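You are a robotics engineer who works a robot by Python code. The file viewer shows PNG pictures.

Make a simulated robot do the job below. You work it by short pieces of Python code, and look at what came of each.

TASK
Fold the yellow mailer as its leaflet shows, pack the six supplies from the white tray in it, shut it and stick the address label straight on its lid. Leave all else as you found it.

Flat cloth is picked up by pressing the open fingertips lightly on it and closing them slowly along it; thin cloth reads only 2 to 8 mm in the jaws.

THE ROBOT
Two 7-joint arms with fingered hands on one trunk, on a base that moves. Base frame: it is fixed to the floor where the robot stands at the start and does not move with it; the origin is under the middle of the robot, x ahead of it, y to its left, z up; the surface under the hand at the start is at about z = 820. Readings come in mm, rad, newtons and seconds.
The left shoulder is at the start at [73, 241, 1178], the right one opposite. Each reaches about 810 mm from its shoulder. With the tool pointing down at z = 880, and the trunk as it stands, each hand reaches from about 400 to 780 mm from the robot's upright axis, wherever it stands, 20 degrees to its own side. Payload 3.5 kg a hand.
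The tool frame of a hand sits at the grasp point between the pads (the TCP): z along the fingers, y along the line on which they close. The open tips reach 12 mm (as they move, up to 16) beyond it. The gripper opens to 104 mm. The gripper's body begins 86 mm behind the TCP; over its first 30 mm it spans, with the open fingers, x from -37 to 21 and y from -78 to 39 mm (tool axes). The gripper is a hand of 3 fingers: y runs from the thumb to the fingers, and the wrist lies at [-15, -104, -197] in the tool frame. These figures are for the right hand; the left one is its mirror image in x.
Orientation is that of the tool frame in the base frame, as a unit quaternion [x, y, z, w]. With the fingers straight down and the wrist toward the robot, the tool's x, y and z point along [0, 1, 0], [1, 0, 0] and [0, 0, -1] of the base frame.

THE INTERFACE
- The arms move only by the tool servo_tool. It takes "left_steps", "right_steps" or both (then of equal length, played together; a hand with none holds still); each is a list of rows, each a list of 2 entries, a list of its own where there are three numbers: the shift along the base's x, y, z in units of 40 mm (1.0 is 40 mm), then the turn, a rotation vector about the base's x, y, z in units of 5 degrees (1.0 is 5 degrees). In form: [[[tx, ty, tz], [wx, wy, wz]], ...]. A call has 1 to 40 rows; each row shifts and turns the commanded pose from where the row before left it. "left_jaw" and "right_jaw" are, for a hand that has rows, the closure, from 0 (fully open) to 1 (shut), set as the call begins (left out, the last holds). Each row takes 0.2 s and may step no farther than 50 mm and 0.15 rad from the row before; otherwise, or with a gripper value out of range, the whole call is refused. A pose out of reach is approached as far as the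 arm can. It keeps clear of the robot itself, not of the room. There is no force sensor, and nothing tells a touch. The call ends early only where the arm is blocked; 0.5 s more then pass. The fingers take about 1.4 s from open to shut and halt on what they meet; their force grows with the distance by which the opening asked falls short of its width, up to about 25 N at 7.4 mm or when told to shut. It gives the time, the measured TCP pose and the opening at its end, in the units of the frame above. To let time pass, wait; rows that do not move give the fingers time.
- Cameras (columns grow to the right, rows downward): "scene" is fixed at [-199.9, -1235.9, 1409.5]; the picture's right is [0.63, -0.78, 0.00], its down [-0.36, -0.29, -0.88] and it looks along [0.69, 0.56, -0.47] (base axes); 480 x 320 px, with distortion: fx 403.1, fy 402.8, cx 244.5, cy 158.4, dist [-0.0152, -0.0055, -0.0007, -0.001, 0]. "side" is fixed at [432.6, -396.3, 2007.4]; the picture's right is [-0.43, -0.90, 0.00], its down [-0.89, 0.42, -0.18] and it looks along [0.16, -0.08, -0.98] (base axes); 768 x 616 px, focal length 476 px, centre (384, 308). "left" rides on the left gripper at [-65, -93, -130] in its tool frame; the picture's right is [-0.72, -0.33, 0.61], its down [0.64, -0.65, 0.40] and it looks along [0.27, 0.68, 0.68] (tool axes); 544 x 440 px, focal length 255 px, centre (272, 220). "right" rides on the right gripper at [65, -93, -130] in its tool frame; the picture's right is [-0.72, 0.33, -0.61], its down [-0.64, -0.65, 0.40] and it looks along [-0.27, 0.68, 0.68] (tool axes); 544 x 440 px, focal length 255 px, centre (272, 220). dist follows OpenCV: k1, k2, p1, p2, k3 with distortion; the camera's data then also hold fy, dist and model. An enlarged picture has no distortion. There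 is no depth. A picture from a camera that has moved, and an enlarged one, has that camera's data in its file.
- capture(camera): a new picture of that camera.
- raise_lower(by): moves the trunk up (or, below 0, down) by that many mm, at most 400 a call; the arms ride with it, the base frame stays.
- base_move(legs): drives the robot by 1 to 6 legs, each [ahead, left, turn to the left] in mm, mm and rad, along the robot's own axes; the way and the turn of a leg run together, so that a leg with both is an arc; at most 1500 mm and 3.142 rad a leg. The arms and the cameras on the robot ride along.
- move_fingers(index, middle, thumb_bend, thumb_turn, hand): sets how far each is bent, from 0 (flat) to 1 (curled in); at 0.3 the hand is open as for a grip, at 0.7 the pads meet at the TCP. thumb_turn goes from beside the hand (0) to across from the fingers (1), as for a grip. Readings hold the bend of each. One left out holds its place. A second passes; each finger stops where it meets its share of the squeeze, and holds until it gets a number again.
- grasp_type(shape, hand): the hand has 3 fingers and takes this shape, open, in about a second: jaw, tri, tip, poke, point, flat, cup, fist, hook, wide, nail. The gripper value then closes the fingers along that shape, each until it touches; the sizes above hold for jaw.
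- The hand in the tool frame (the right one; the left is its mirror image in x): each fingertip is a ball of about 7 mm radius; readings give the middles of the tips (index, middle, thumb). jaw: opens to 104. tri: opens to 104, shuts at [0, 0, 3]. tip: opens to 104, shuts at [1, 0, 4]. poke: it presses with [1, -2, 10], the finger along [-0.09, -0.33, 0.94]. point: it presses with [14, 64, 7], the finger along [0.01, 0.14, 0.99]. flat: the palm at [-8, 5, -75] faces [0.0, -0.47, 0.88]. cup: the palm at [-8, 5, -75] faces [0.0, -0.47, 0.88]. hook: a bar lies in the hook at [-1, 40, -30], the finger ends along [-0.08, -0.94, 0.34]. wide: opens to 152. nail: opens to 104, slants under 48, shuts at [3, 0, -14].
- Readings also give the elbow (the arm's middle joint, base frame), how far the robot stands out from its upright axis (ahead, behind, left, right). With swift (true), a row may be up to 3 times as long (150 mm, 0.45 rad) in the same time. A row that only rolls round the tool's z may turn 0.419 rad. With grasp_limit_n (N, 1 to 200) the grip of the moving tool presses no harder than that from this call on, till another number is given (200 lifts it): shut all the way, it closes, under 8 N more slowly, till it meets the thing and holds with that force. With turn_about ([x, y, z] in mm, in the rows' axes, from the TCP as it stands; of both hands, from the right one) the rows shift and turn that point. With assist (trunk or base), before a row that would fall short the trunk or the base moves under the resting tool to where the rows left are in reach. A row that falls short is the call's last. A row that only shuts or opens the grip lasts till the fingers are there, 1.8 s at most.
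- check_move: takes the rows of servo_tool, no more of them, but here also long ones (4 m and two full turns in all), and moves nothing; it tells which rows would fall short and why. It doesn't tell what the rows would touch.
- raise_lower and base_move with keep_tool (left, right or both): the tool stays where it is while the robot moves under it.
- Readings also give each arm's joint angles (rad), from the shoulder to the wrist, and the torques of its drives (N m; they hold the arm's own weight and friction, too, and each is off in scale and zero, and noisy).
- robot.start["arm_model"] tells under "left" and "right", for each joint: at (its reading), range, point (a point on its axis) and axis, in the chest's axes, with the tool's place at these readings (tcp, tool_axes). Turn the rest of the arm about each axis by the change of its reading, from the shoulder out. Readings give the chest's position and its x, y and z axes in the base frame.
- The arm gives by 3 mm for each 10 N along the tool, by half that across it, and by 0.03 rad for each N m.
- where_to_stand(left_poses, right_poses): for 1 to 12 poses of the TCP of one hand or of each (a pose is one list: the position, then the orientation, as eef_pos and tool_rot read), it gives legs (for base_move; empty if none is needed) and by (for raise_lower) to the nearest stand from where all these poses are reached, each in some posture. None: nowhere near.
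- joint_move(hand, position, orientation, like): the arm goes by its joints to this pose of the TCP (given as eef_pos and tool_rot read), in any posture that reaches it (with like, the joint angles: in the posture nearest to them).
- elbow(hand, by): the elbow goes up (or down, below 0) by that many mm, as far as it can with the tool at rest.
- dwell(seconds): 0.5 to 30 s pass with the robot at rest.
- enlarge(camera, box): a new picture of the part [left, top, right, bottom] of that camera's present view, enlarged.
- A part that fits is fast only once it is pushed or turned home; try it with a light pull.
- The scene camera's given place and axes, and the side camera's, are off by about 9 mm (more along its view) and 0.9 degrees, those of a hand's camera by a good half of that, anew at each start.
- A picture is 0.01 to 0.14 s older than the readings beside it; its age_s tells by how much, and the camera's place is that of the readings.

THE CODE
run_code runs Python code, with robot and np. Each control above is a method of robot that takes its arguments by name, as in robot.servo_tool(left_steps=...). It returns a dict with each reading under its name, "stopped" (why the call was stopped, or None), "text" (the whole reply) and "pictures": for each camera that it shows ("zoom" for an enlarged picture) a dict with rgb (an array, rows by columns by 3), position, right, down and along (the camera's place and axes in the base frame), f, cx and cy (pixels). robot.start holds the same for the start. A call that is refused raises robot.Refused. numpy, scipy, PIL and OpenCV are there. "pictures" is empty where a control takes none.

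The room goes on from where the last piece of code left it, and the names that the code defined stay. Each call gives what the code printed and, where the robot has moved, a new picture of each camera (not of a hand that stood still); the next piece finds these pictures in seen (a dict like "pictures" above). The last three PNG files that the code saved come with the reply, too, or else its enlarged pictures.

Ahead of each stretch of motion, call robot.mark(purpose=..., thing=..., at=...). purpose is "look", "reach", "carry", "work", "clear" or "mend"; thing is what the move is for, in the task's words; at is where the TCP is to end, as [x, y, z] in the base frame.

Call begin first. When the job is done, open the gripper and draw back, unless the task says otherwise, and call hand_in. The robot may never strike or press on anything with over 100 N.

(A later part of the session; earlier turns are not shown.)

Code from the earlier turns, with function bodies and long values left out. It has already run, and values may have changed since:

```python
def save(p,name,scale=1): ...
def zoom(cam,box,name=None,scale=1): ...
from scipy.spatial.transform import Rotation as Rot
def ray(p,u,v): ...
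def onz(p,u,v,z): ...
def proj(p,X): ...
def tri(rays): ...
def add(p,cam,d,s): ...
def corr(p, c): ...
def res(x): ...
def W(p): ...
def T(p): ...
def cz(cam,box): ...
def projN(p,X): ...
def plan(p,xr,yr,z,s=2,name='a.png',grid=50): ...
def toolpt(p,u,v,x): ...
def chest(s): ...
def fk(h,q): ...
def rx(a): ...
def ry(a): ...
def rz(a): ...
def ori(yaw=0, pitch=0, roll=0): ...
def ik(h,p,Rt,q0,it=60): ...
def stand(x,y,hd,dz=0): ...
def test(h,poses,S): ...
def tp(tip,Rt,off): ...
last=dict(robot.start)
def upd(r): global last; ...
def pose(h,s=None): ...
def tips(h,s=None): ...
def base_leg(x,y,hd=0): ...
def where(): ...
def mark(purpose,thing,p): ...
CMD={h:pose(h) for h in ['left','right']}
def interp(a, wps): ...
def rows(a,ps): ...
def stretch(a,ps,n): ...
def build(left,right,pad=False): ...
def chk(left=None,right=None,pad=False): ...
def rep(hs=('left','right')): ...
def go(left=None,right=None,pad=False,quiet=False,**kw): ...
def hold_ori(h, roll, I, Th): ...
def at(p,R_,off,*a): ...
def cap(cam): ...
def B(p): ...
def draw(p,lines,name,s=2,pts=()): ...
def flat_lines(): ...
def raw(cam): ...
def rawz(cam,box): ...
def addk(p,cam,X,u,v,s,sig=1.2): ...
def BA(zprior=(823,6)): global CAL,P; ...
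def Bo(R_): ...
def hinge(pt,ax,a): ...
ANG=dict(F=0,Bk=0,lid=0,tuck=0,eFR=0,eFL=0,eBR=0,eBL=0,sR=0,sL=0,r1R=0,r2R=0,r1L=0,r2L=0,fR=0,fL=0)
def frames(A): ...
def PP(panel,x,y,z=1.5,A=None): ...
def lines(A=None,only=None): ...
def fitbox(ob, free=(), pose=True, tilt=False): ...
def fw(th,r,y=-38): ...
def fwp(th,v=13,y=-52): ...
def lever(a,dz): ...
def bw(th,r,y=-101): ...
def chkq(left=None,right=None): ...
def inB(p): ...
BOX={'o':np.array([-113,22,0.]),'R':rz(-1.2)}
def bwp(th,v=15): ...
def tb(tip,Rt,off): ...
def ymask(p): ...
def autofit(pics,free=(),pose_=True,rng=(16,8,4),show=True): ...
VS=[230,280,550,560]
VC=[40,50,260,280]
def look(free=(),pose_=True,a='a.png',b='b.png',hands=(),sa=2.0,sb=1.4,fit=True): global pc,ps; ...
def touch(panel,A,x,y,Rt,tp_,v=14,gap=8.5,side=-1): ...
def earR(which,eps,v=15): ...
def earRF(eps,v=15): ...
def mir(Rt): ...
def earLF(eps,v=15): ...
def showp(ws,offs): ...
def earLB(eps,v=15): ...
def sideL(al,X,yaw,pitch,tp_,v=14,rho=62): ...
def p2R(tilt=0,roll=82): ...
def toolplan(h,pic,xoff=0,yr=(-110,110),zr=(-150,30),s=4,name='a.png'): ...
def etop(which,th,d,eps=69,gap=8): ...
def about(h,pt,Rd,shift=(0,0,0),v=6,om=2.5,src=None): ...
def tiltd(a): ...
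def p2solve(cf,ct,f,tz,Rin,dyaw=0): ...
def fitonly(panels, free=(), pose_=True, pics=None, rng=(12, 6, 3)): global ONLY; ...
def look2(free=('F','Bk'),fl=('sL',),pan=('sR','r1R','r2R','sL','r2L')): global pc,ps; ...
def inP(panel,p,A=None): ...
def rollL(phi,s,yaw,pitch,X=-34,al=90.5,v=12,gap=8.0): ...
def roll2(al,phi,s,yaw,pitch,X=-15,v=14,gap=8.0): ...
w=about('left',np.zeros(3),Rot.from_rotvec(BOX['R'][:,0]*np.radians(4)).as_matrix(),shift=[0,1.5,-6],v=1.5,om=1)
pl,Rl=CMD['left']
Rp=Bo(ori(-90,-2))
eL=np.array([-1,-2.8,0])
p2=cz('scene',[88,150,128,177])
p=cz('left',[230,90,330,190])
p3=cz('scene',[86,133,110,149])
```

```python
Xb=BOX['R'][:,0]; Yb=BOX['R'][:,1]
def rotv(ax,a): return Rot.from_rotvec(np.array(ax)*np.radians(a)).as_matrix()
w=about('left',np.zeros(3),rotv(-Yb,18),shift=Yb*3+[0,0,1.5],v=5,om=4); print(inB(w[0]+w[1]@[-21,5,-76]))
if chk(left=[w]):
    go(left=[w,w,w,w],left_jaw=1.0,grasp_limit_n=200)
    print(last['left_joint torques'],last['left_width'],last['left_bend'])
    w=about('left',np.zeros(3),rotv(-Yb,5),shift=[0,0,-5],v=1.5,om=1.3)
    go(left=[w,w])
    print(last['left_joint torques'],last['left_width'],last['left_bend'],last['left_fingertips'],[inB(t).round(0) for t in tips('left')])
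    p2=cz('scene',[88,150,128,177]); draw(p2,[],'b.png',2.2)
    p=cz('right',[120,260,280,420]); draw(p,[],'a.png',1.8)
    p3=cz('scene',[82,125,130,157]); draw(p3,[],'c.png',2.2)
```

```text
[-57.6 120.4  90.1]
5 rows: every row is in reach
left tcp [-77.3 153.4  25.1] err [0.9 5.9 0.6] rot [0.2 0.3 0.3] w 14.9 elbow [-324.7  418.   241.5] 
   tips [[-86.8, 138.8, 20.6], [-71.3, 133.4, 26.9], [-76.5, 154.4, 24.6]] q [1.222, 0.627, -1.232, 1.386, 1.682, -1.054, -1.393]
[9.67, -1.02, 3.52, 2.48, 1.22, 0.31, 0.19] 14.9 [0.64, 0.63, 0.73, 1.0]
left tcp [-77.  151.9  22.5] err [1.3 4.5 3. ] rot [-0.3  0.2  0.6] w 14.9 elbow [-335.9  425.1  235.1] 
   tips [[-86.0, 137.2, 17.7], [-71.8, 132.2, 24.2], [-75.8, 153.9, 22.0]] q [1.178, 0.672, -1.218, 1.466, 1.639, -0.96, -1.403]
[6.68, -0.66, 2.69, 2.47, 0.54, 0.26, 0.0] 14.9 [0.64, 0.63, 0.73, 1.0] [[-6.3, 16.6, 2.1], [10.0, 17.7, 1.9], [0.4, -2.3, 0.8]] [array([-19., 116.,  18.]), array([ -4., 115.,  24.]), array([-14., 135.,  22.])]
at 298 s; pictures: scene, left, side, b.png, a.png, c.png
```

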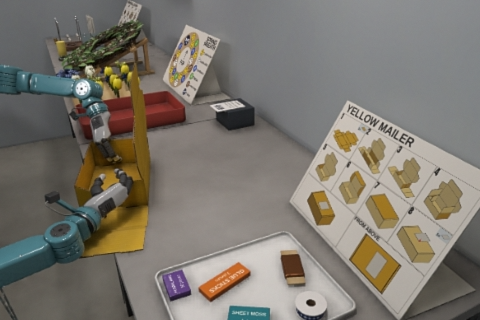

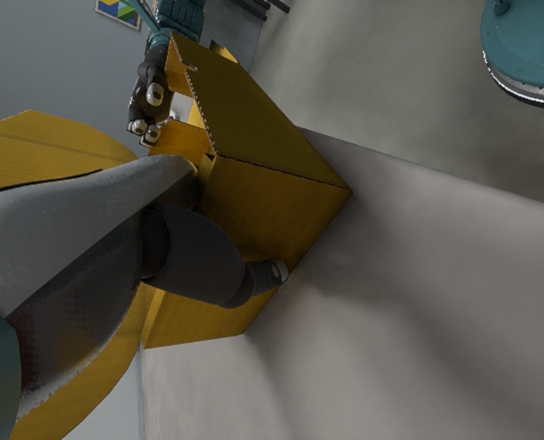

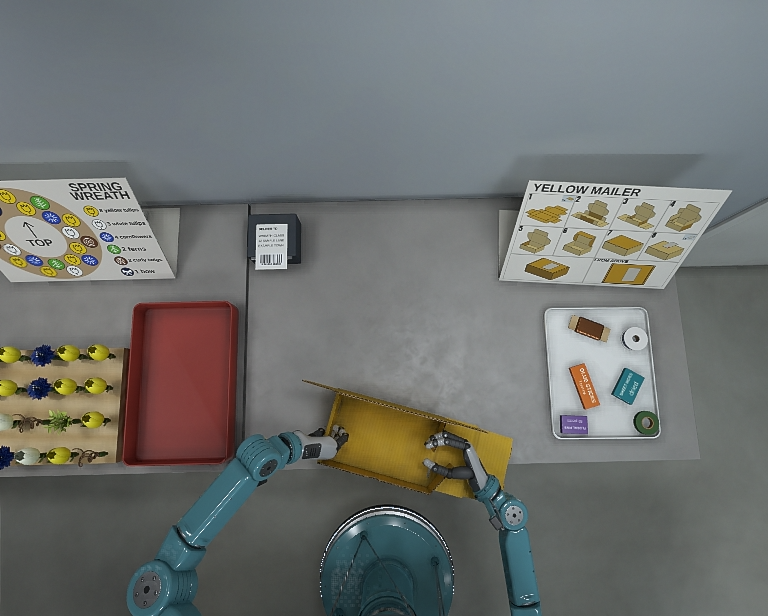

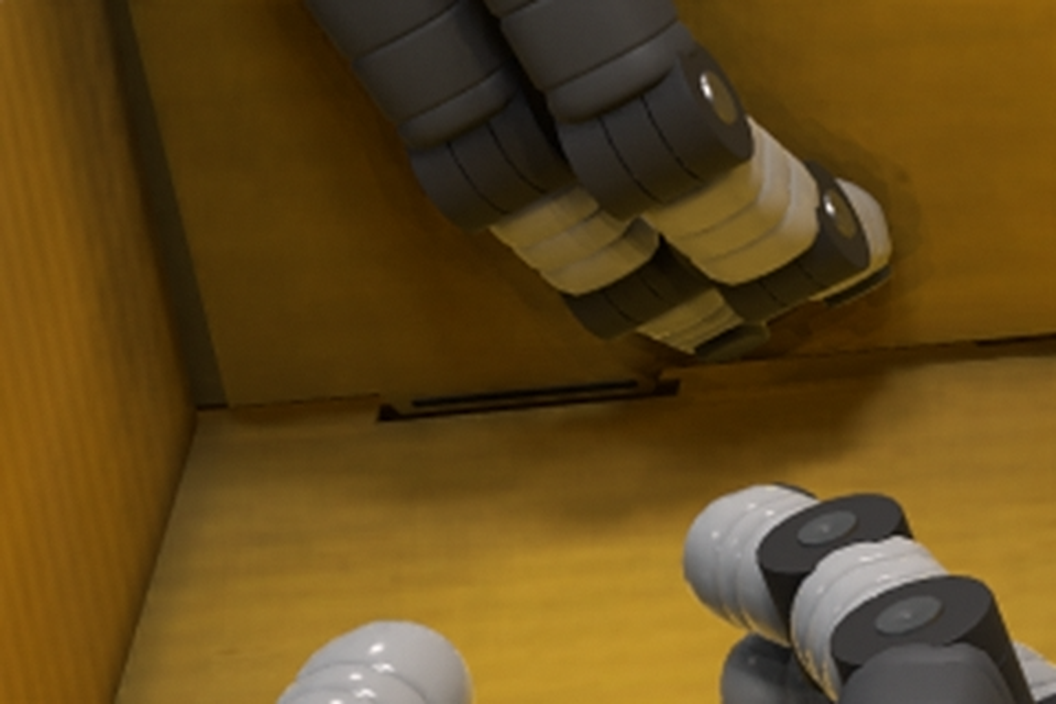

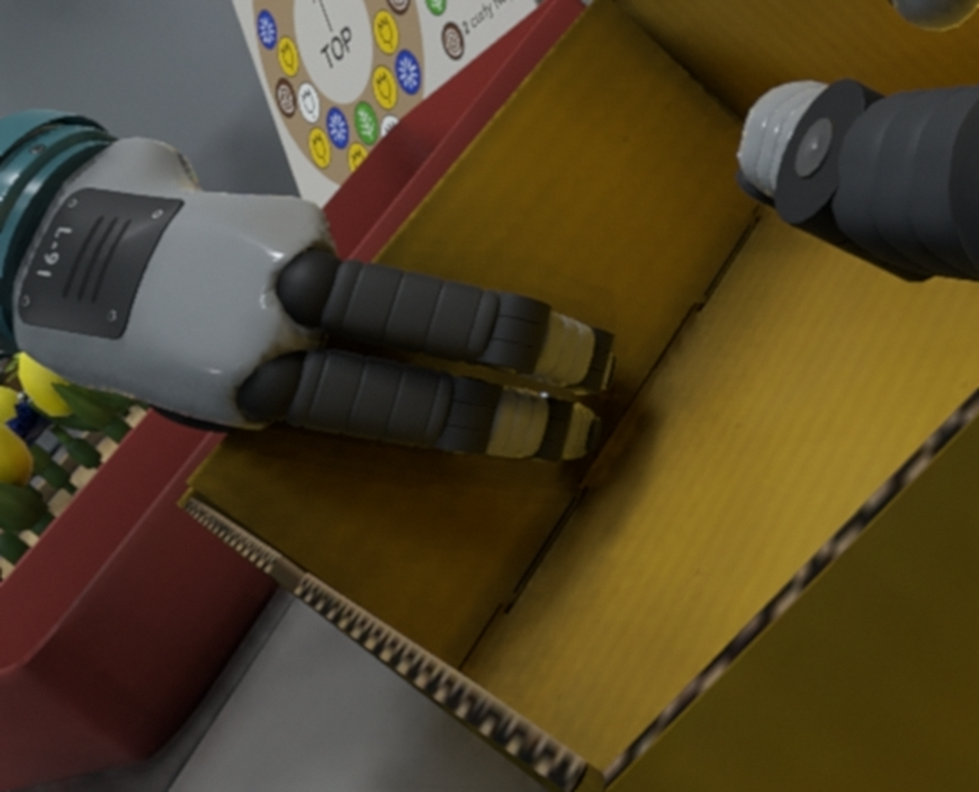

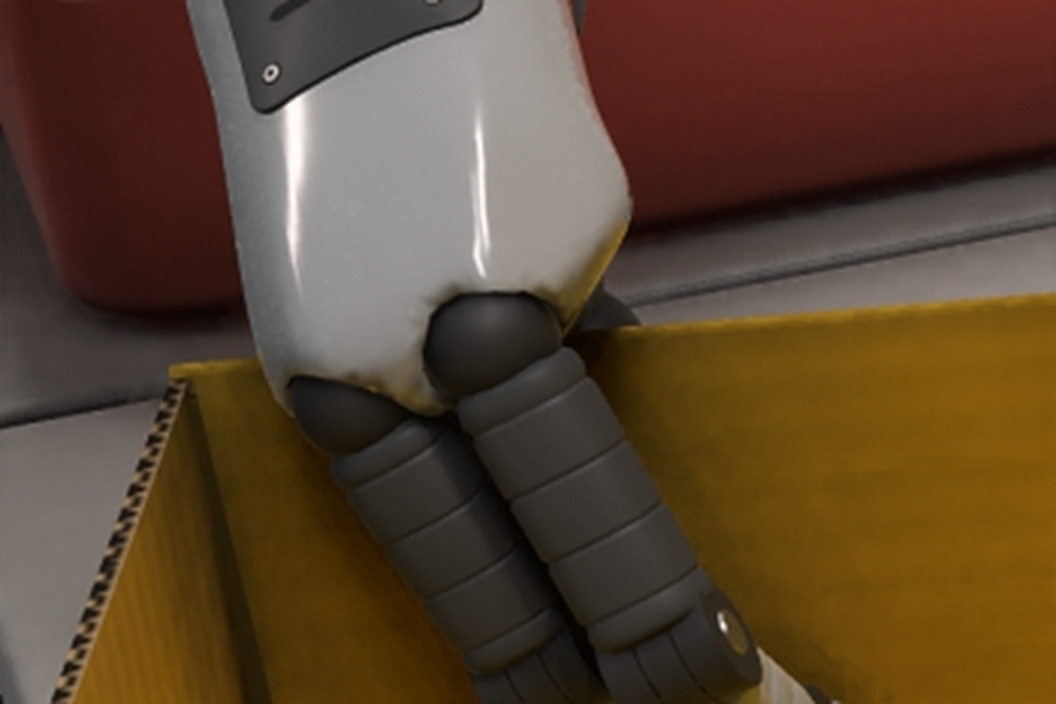

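```python
p=cz('left',[150,120,260,230]); draw(p,[],'a.png',1.8)
```

```text
at 298 s; pictures: a.png
```

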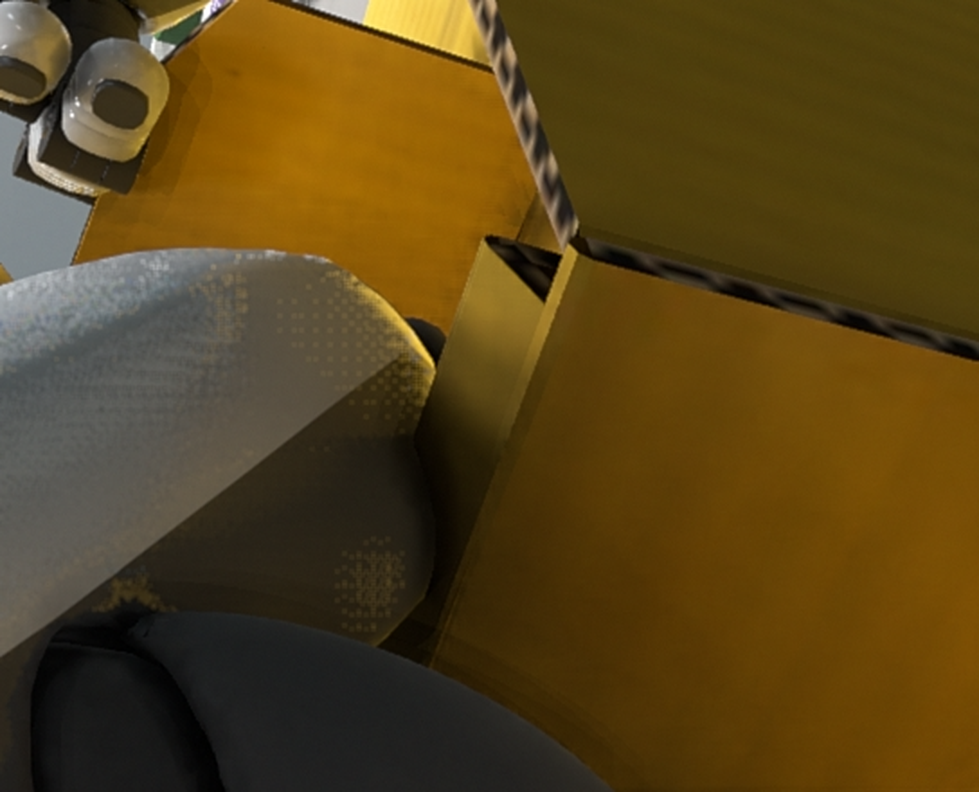

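```python
w=about('left',np.zeros(3),rotv(-Yb,5),shift=[0,0,-5],v=1.5,om=1.3)
go(left=[w,w])
print(last['left_joint torques'],last['left_width'],last['left_bend'],last['left_fingertips'],[inB(t).round(0) for t in tips('left')])
p2=cz('scene',[88,150,128,177]); draw(p2,[],'b.png',2.2)
p=cz('left',[150,120,260,230]); draw(p,[],'a.png',1.8)
```

```text
left tcp [-76.8 152.5  22.2] err [1.4 5.1 7.7] rot [0.1 0.7 0.7] w 15.3 elbow [-345.3  438.3  236. ] 
   tips [[-86.2, 138.4, 16.9], [-71.6, 133.3, 25.2], [-75.6, 154.5, 21.7]] q [1.162, 0.714, -1.243, 1.531, 1.614, -0.862, -1.415]
[5.12, -1.35, 0.88, 1.56, 0.23, -0.02, 0.09] 15.3 [0.65, 0.64, 0.72, 1.0] [[-7.2, 16.1, 1.7], [10.4, 17.2, 1.4], [0.4, -2.3, 0.8]] [array([-19., 117.,  17.]), array([ -4., 116.,  25.]), array([-14., 136.,  22.])]
at 300 s; pictures: scene, left, side, b.png, a.png
```

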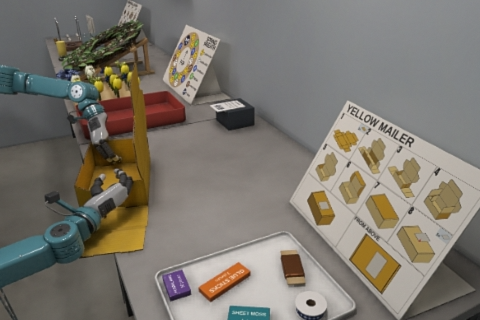

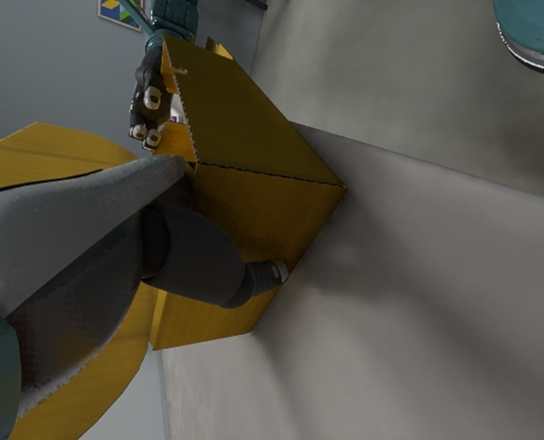

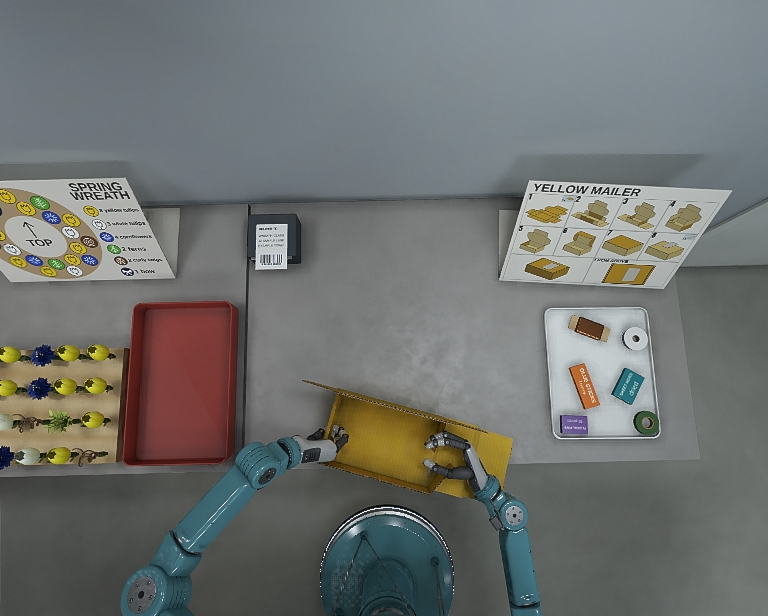

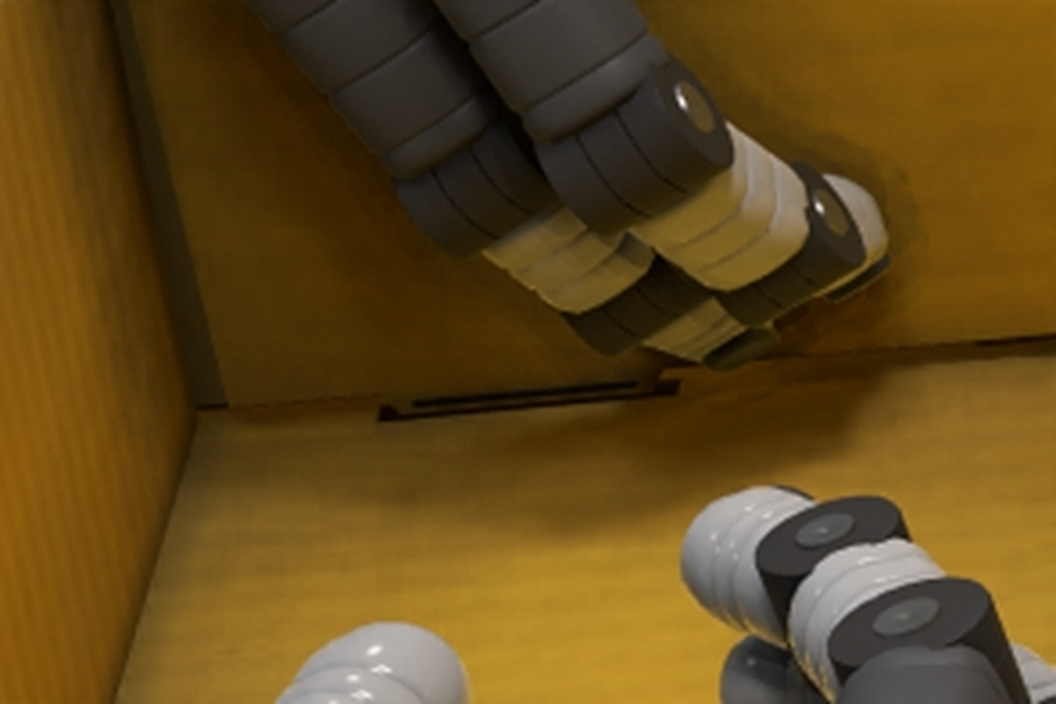

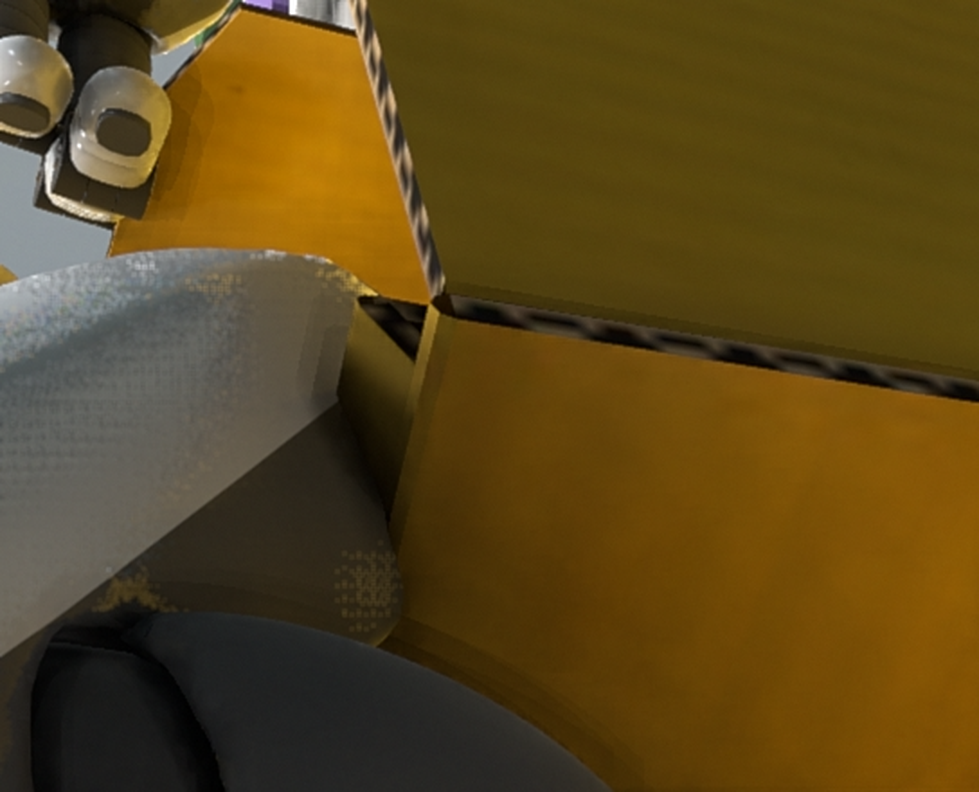

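```python
w=about('left',np.zeros(3),rotv(-Yb,8),shift=[0,0,-3],v=1.5,om=1.4)
go(left=[w,w],left_jaw=1.0,grasp_limit_n=13)
print(last['left_joint torques'],last['left_width'],last['left_bend'],last['left_fingertips'],[inB(t).round(0) for t in tips('left')])
p2=cz('scene',[88,150,128,177]); draw(p2,[],'b.png',2.2)
p=cz('left',[120,110,240,230]); draw(p,[],'a.png',1.8)
```

```text
left tcp [-76.1 151.2  24. ] err [ 2.2  3.8 12.5] rot [0.7 2.2 1.3] w 14.7 elbow [-355.8  450.1  231.9] 
   tips [[-82.8, 136.5, 19.3], [-70.8, 131.4, 28.1], [-76.0, 155.5, 21.0]] q [1.117, 0.756, -1.234, 1.614, 1.529, -0.749, -1.401]
[1.56, 3.23, -1.77, 0.44, -0.92, -0.9, -0.46] 14.7 [0.65, 0.63, 0.72, 1.0] [[-4.9, 16.0, 1.8], [10.7, 17.8, 1.6], [-2.5, -4.2, 2.1]] [array([-16., 116.,  19.]), array([ -3., 115.,  28.]), array([-14., 136.,  21.])]
at 301 s; pictures: scene, left, side, b.png, a.png
```

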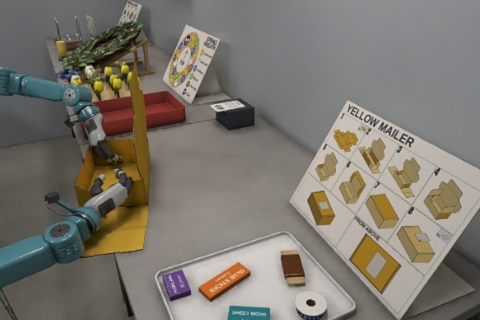

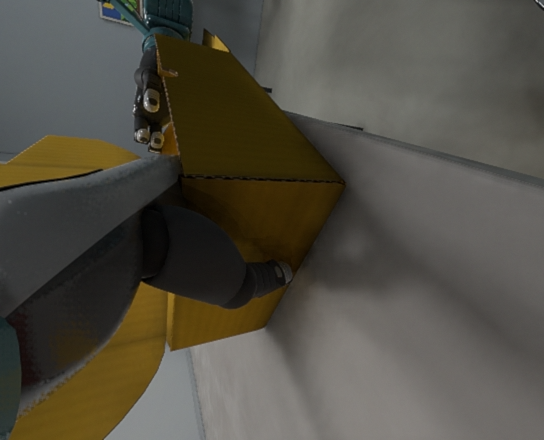

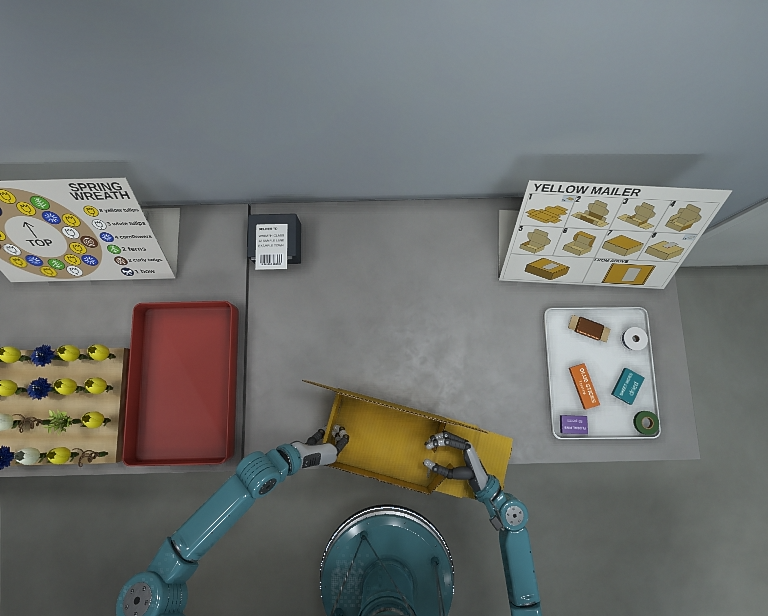

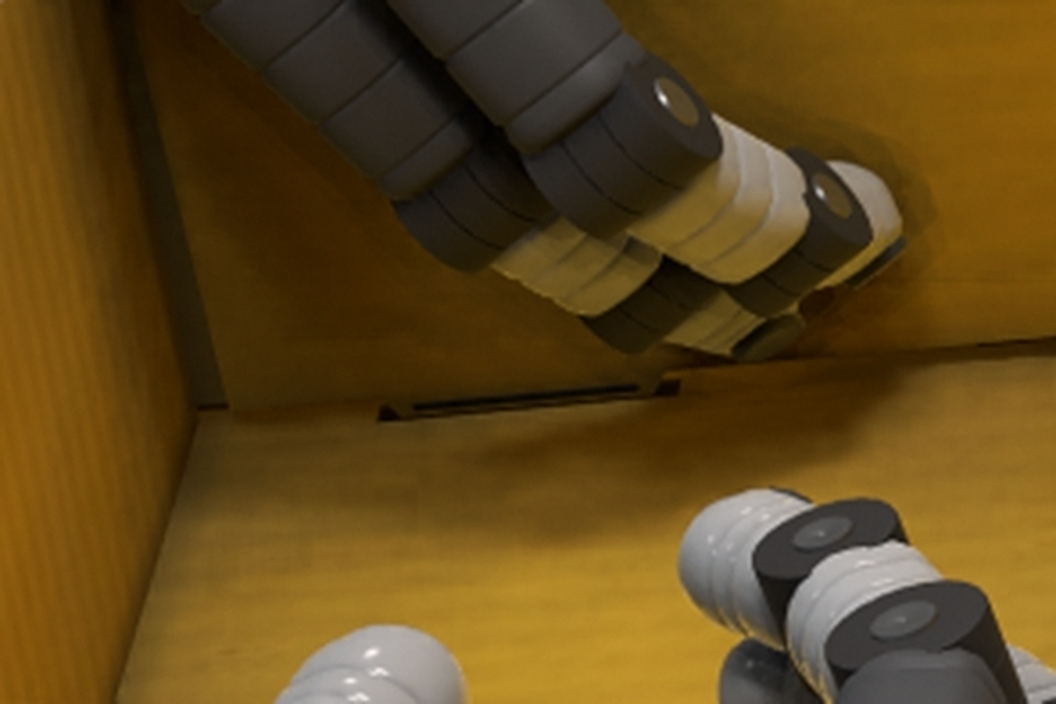

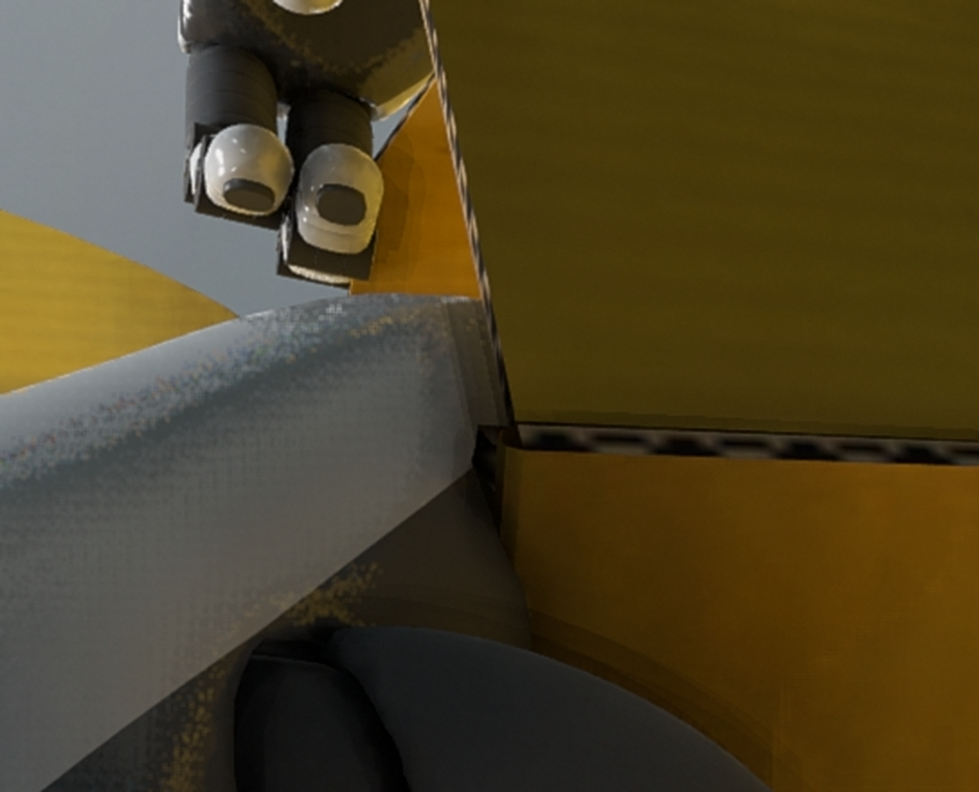

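```python
w=CMD['left']
go(left=[w,w,w,w,w],left_jaw=1.0,grasp_limit_n=5)
print(last['left_joint torques'],last['left_width'],last['left_bend'],last['left_fingertips'],[inB(t).round(0) for t in tips('left')])
p2=cz('scene',[88,150,128,177]); draw(p2,[],'b.png',2.2)
p=cz('left',[150,140,210,200]); draw(p,[],'a.png',1.8)
p3=cz('right',[130,300,250,420]); draw(p3,[],'c.png',1.8)
```

```text
left tcp [-77.1 149.   24.6] err [ 1.2  1.5 13.1] rot [0.5 2.2 1.2] w 16.9 elbow [-357.8  450.7  233.2] 
   tips [[-84.3, 132.3, 18.5], [-72.0, 127.4, 27.8], [-76.4, 154.2, 22.2]] q [1.114, 0.756, -1.232, 1.614, 1.534, -0.744, -1.41]
[1.87, 4.68, -1.09, 0.22, -1.1, -0.85, -0.39] 16.9 [0.62, 0.6, 0.71, 1.0] [[-5.7, 18.0, 3.0], [10.4, 19.7, 2.5], [-1.9, -5.2, 1.8]] [array([-16., 112.,  18.]), array([ -3., 110.,  28.]), array([-14., 135.,  22.])]
at 305 s; pictures: scene, side, b.png, a.png, c.png
```

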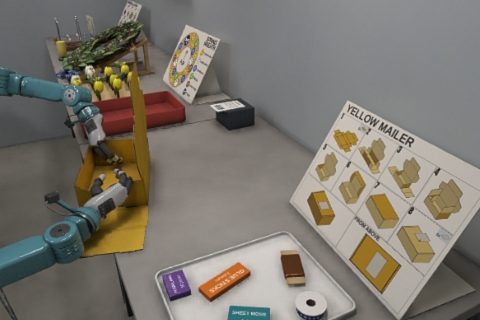

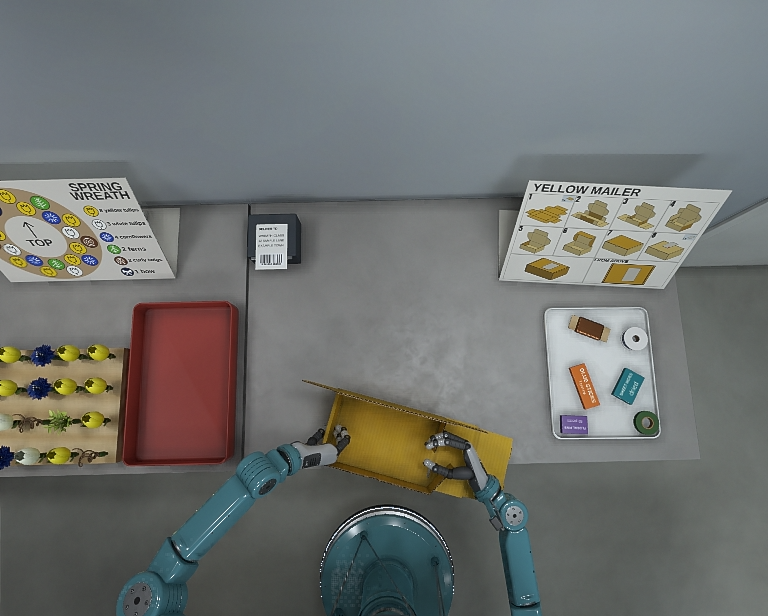

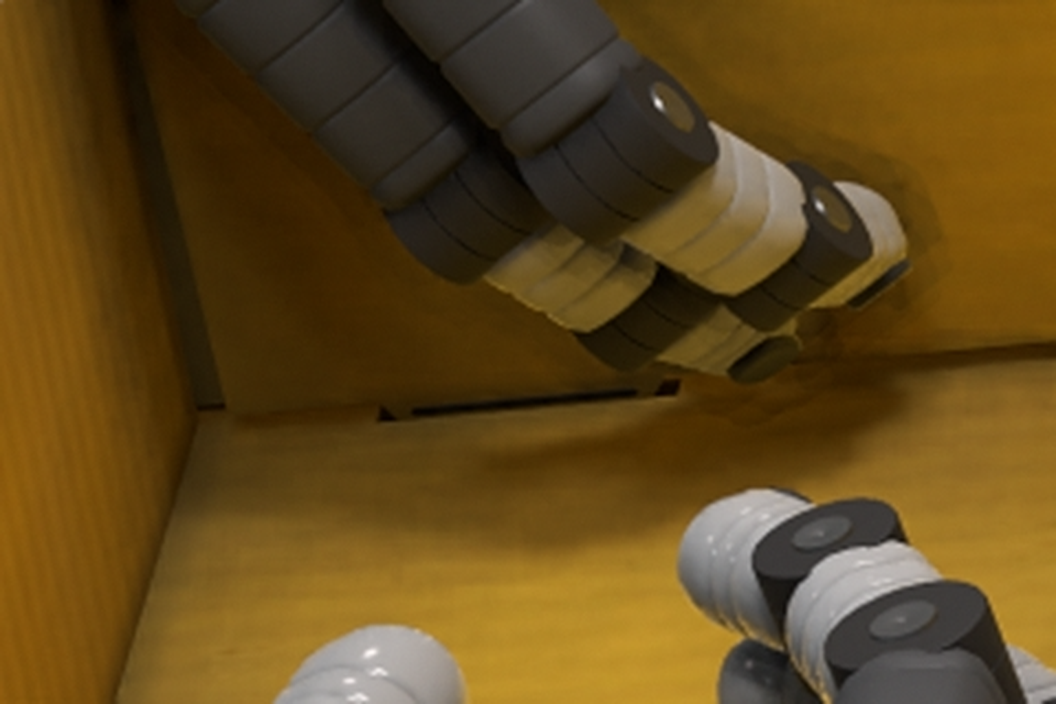

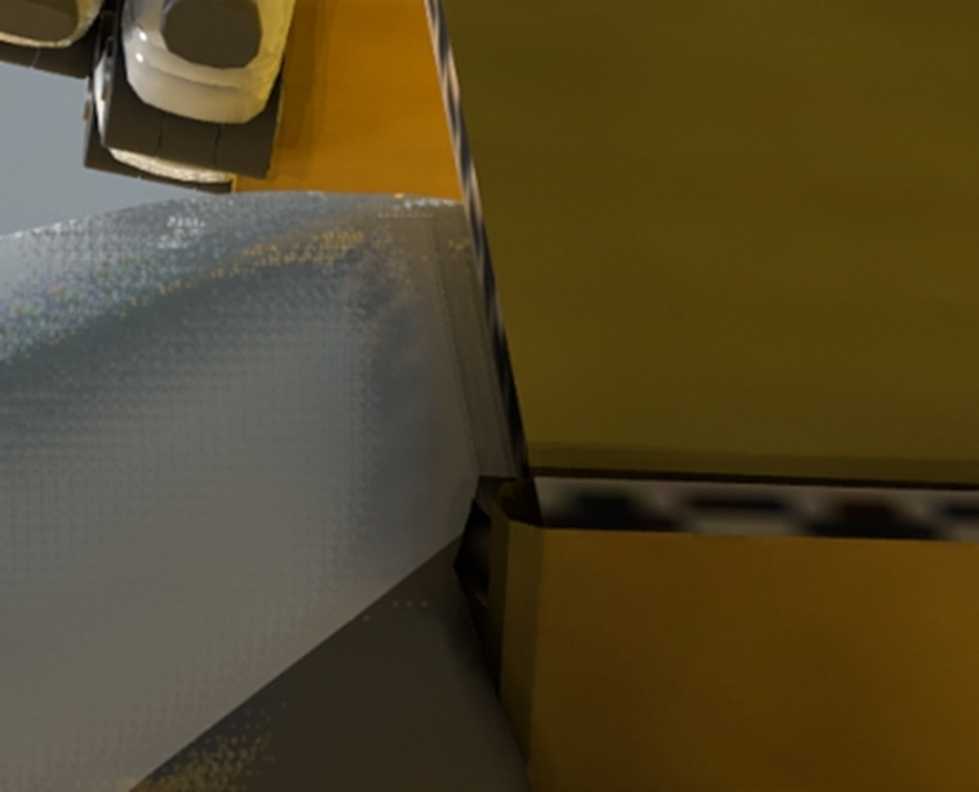

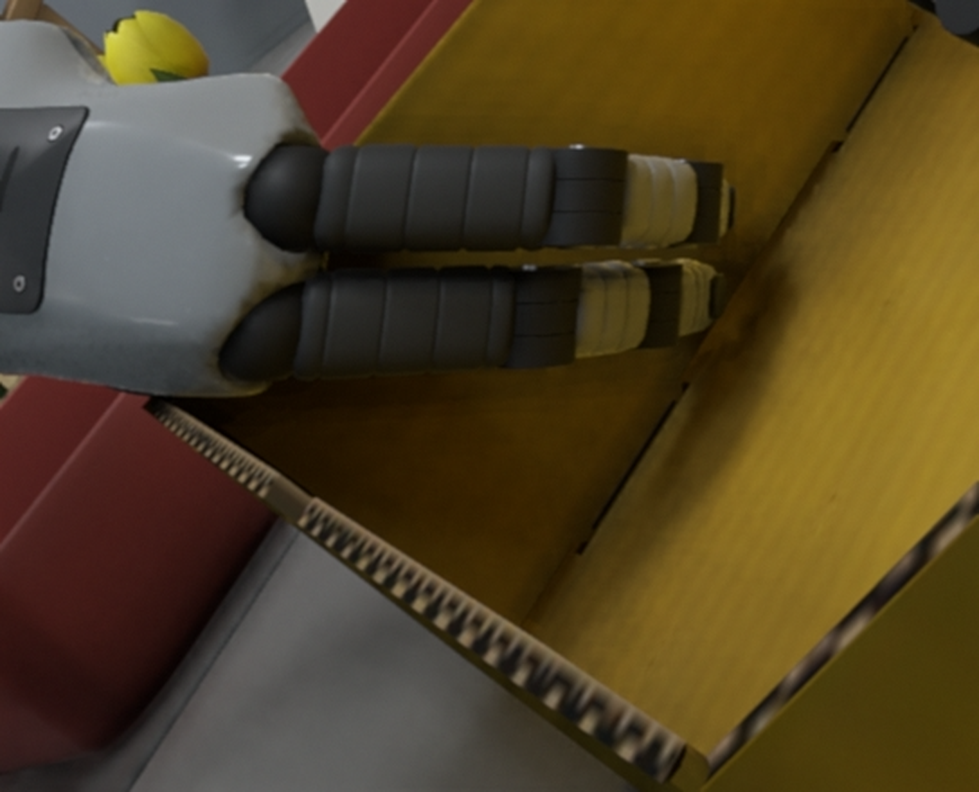

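```python
w=CMD['left']
go(left=[w,w,w],left_jaw=0.6,grasp_limit_n=200,quiet=True)
p2=cz('scene',[88,150,128,177]); draw(p2,[],'a.png',2.2)
mark('clear','left inner panel',w[0]+[0,0,20])
w=about('left',np.zeros(3),rotv(-Yb,-10),shift=[0,0,20],v=5,om=3)
go(left=[w])
print(last['left_joint torques'],last['left_width'],last['left_bend'],last['left_fingertips'],[inB(t).round(0) for t in tips('left')])
p2=cz('scene',[88,150,128,177]); draw(p2,[],'b.png',2.2)
p=cz('left',[160,110,270,220]); draw(p,[],'c.png',1.8)
```

```text
left tcp [-77.1 151.1  31.9] err [1.2 3.7 0.4] rot [0.1 0.3 0.4] w 41.4 elbow [-341.3  436.1  240. ] 
   tips [[-87.3, 124.3, 24.6], [-73.0, 121.2, 32.1], [-67.8, 179.1, 29.5]] q [1.187, 0.705, -1.23, 1.531, 1.621, -0.915, -1.389]
[9.17, 2.26, 4.07, 1.31, 0.22, 0.34, 0.09] 41.4 [0.53, 0.54, 0.55, 1.0] [[-5.5, 28.7, 4.4], [10.9, 27.8, 4.0], [0.2, -29.4, 3.8]] [array([-16., 103.,  25.]), array([ -2., 104.,  32.]), array([-13., 161.,  30.])]
at 309 s; pictures: scene, left, side, a.png, b.png, c.png
```

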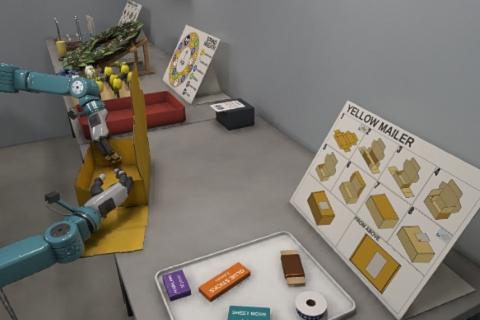

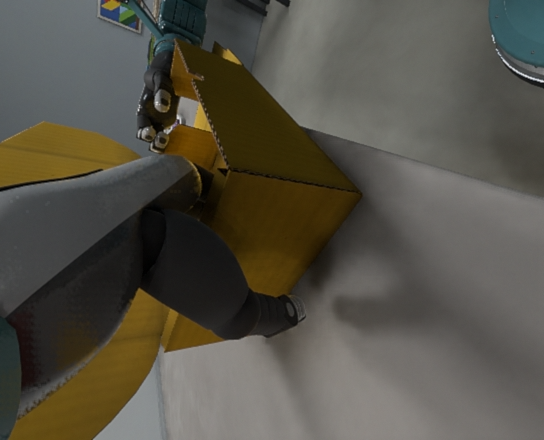

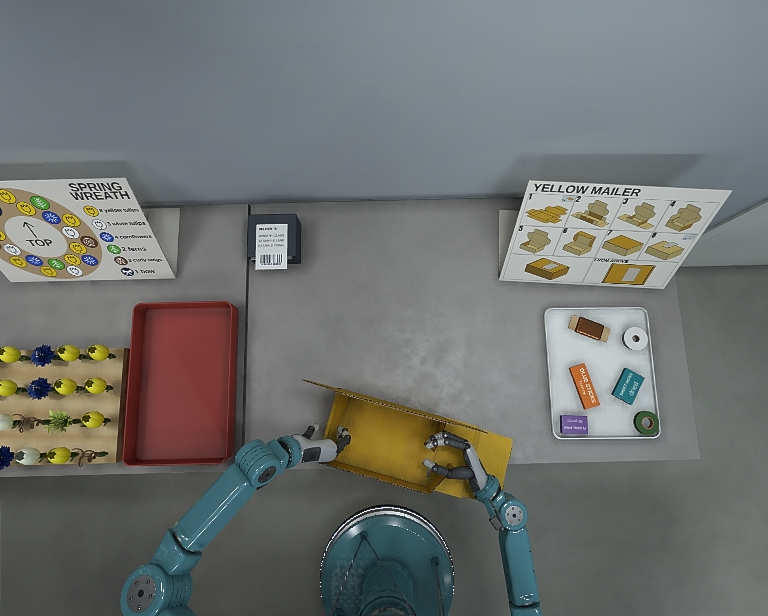

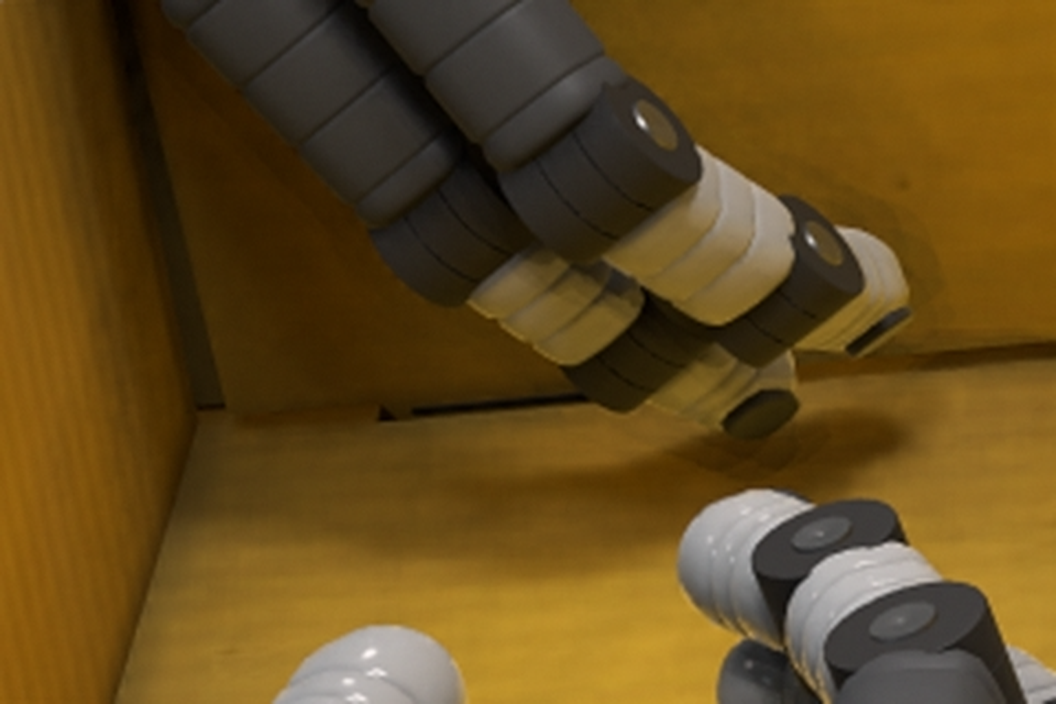

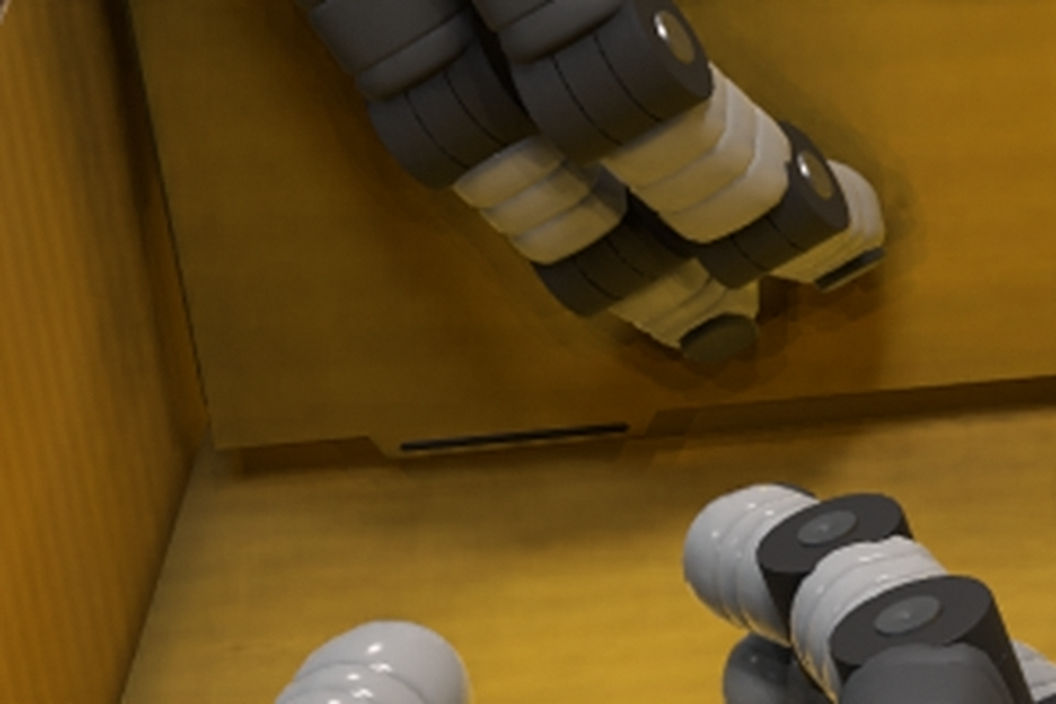

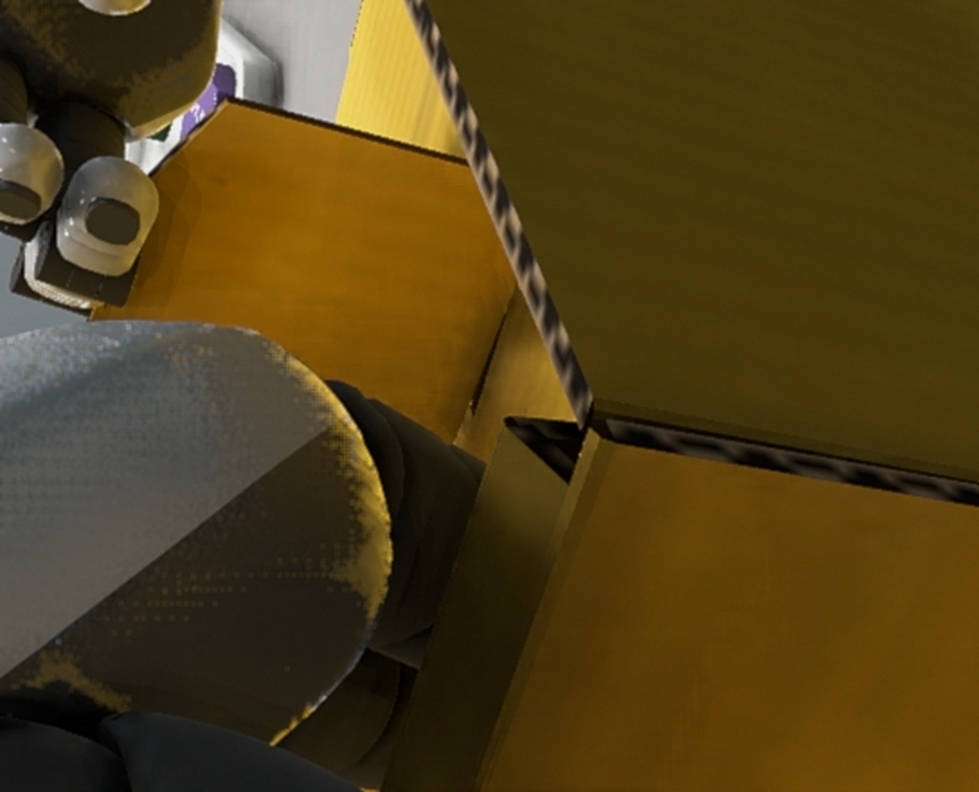

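```python
ps=cz('side',VS);pc=cz('scene',VC)
ANG.update(F=90,Bk=90,lid=0,sL=88,r1L=66,r2L=104)
fitonly(('sR','r1R','r2R','F'))
p=cz('side',[305,375,385,440]); draw(p,lines(only=('tuck','lid','Bk','sL','base','fL')),'a.png',1.4)
p=cz('side',[400,395,490,500]); draw(p,lines(only=('tuck','lid','Bk','sR','base','fR','F')),'b.png',1.4)
p3=cz('scene',[120,128,150,148]); draw(p3,[],'c.png',2.2)
```

```text
auto {'x': -99.2, 'y': 17.5, 'yaw': -16.7} n 124 med 0.84
at 309 s; pictures: a.png, b.png, c.png
```

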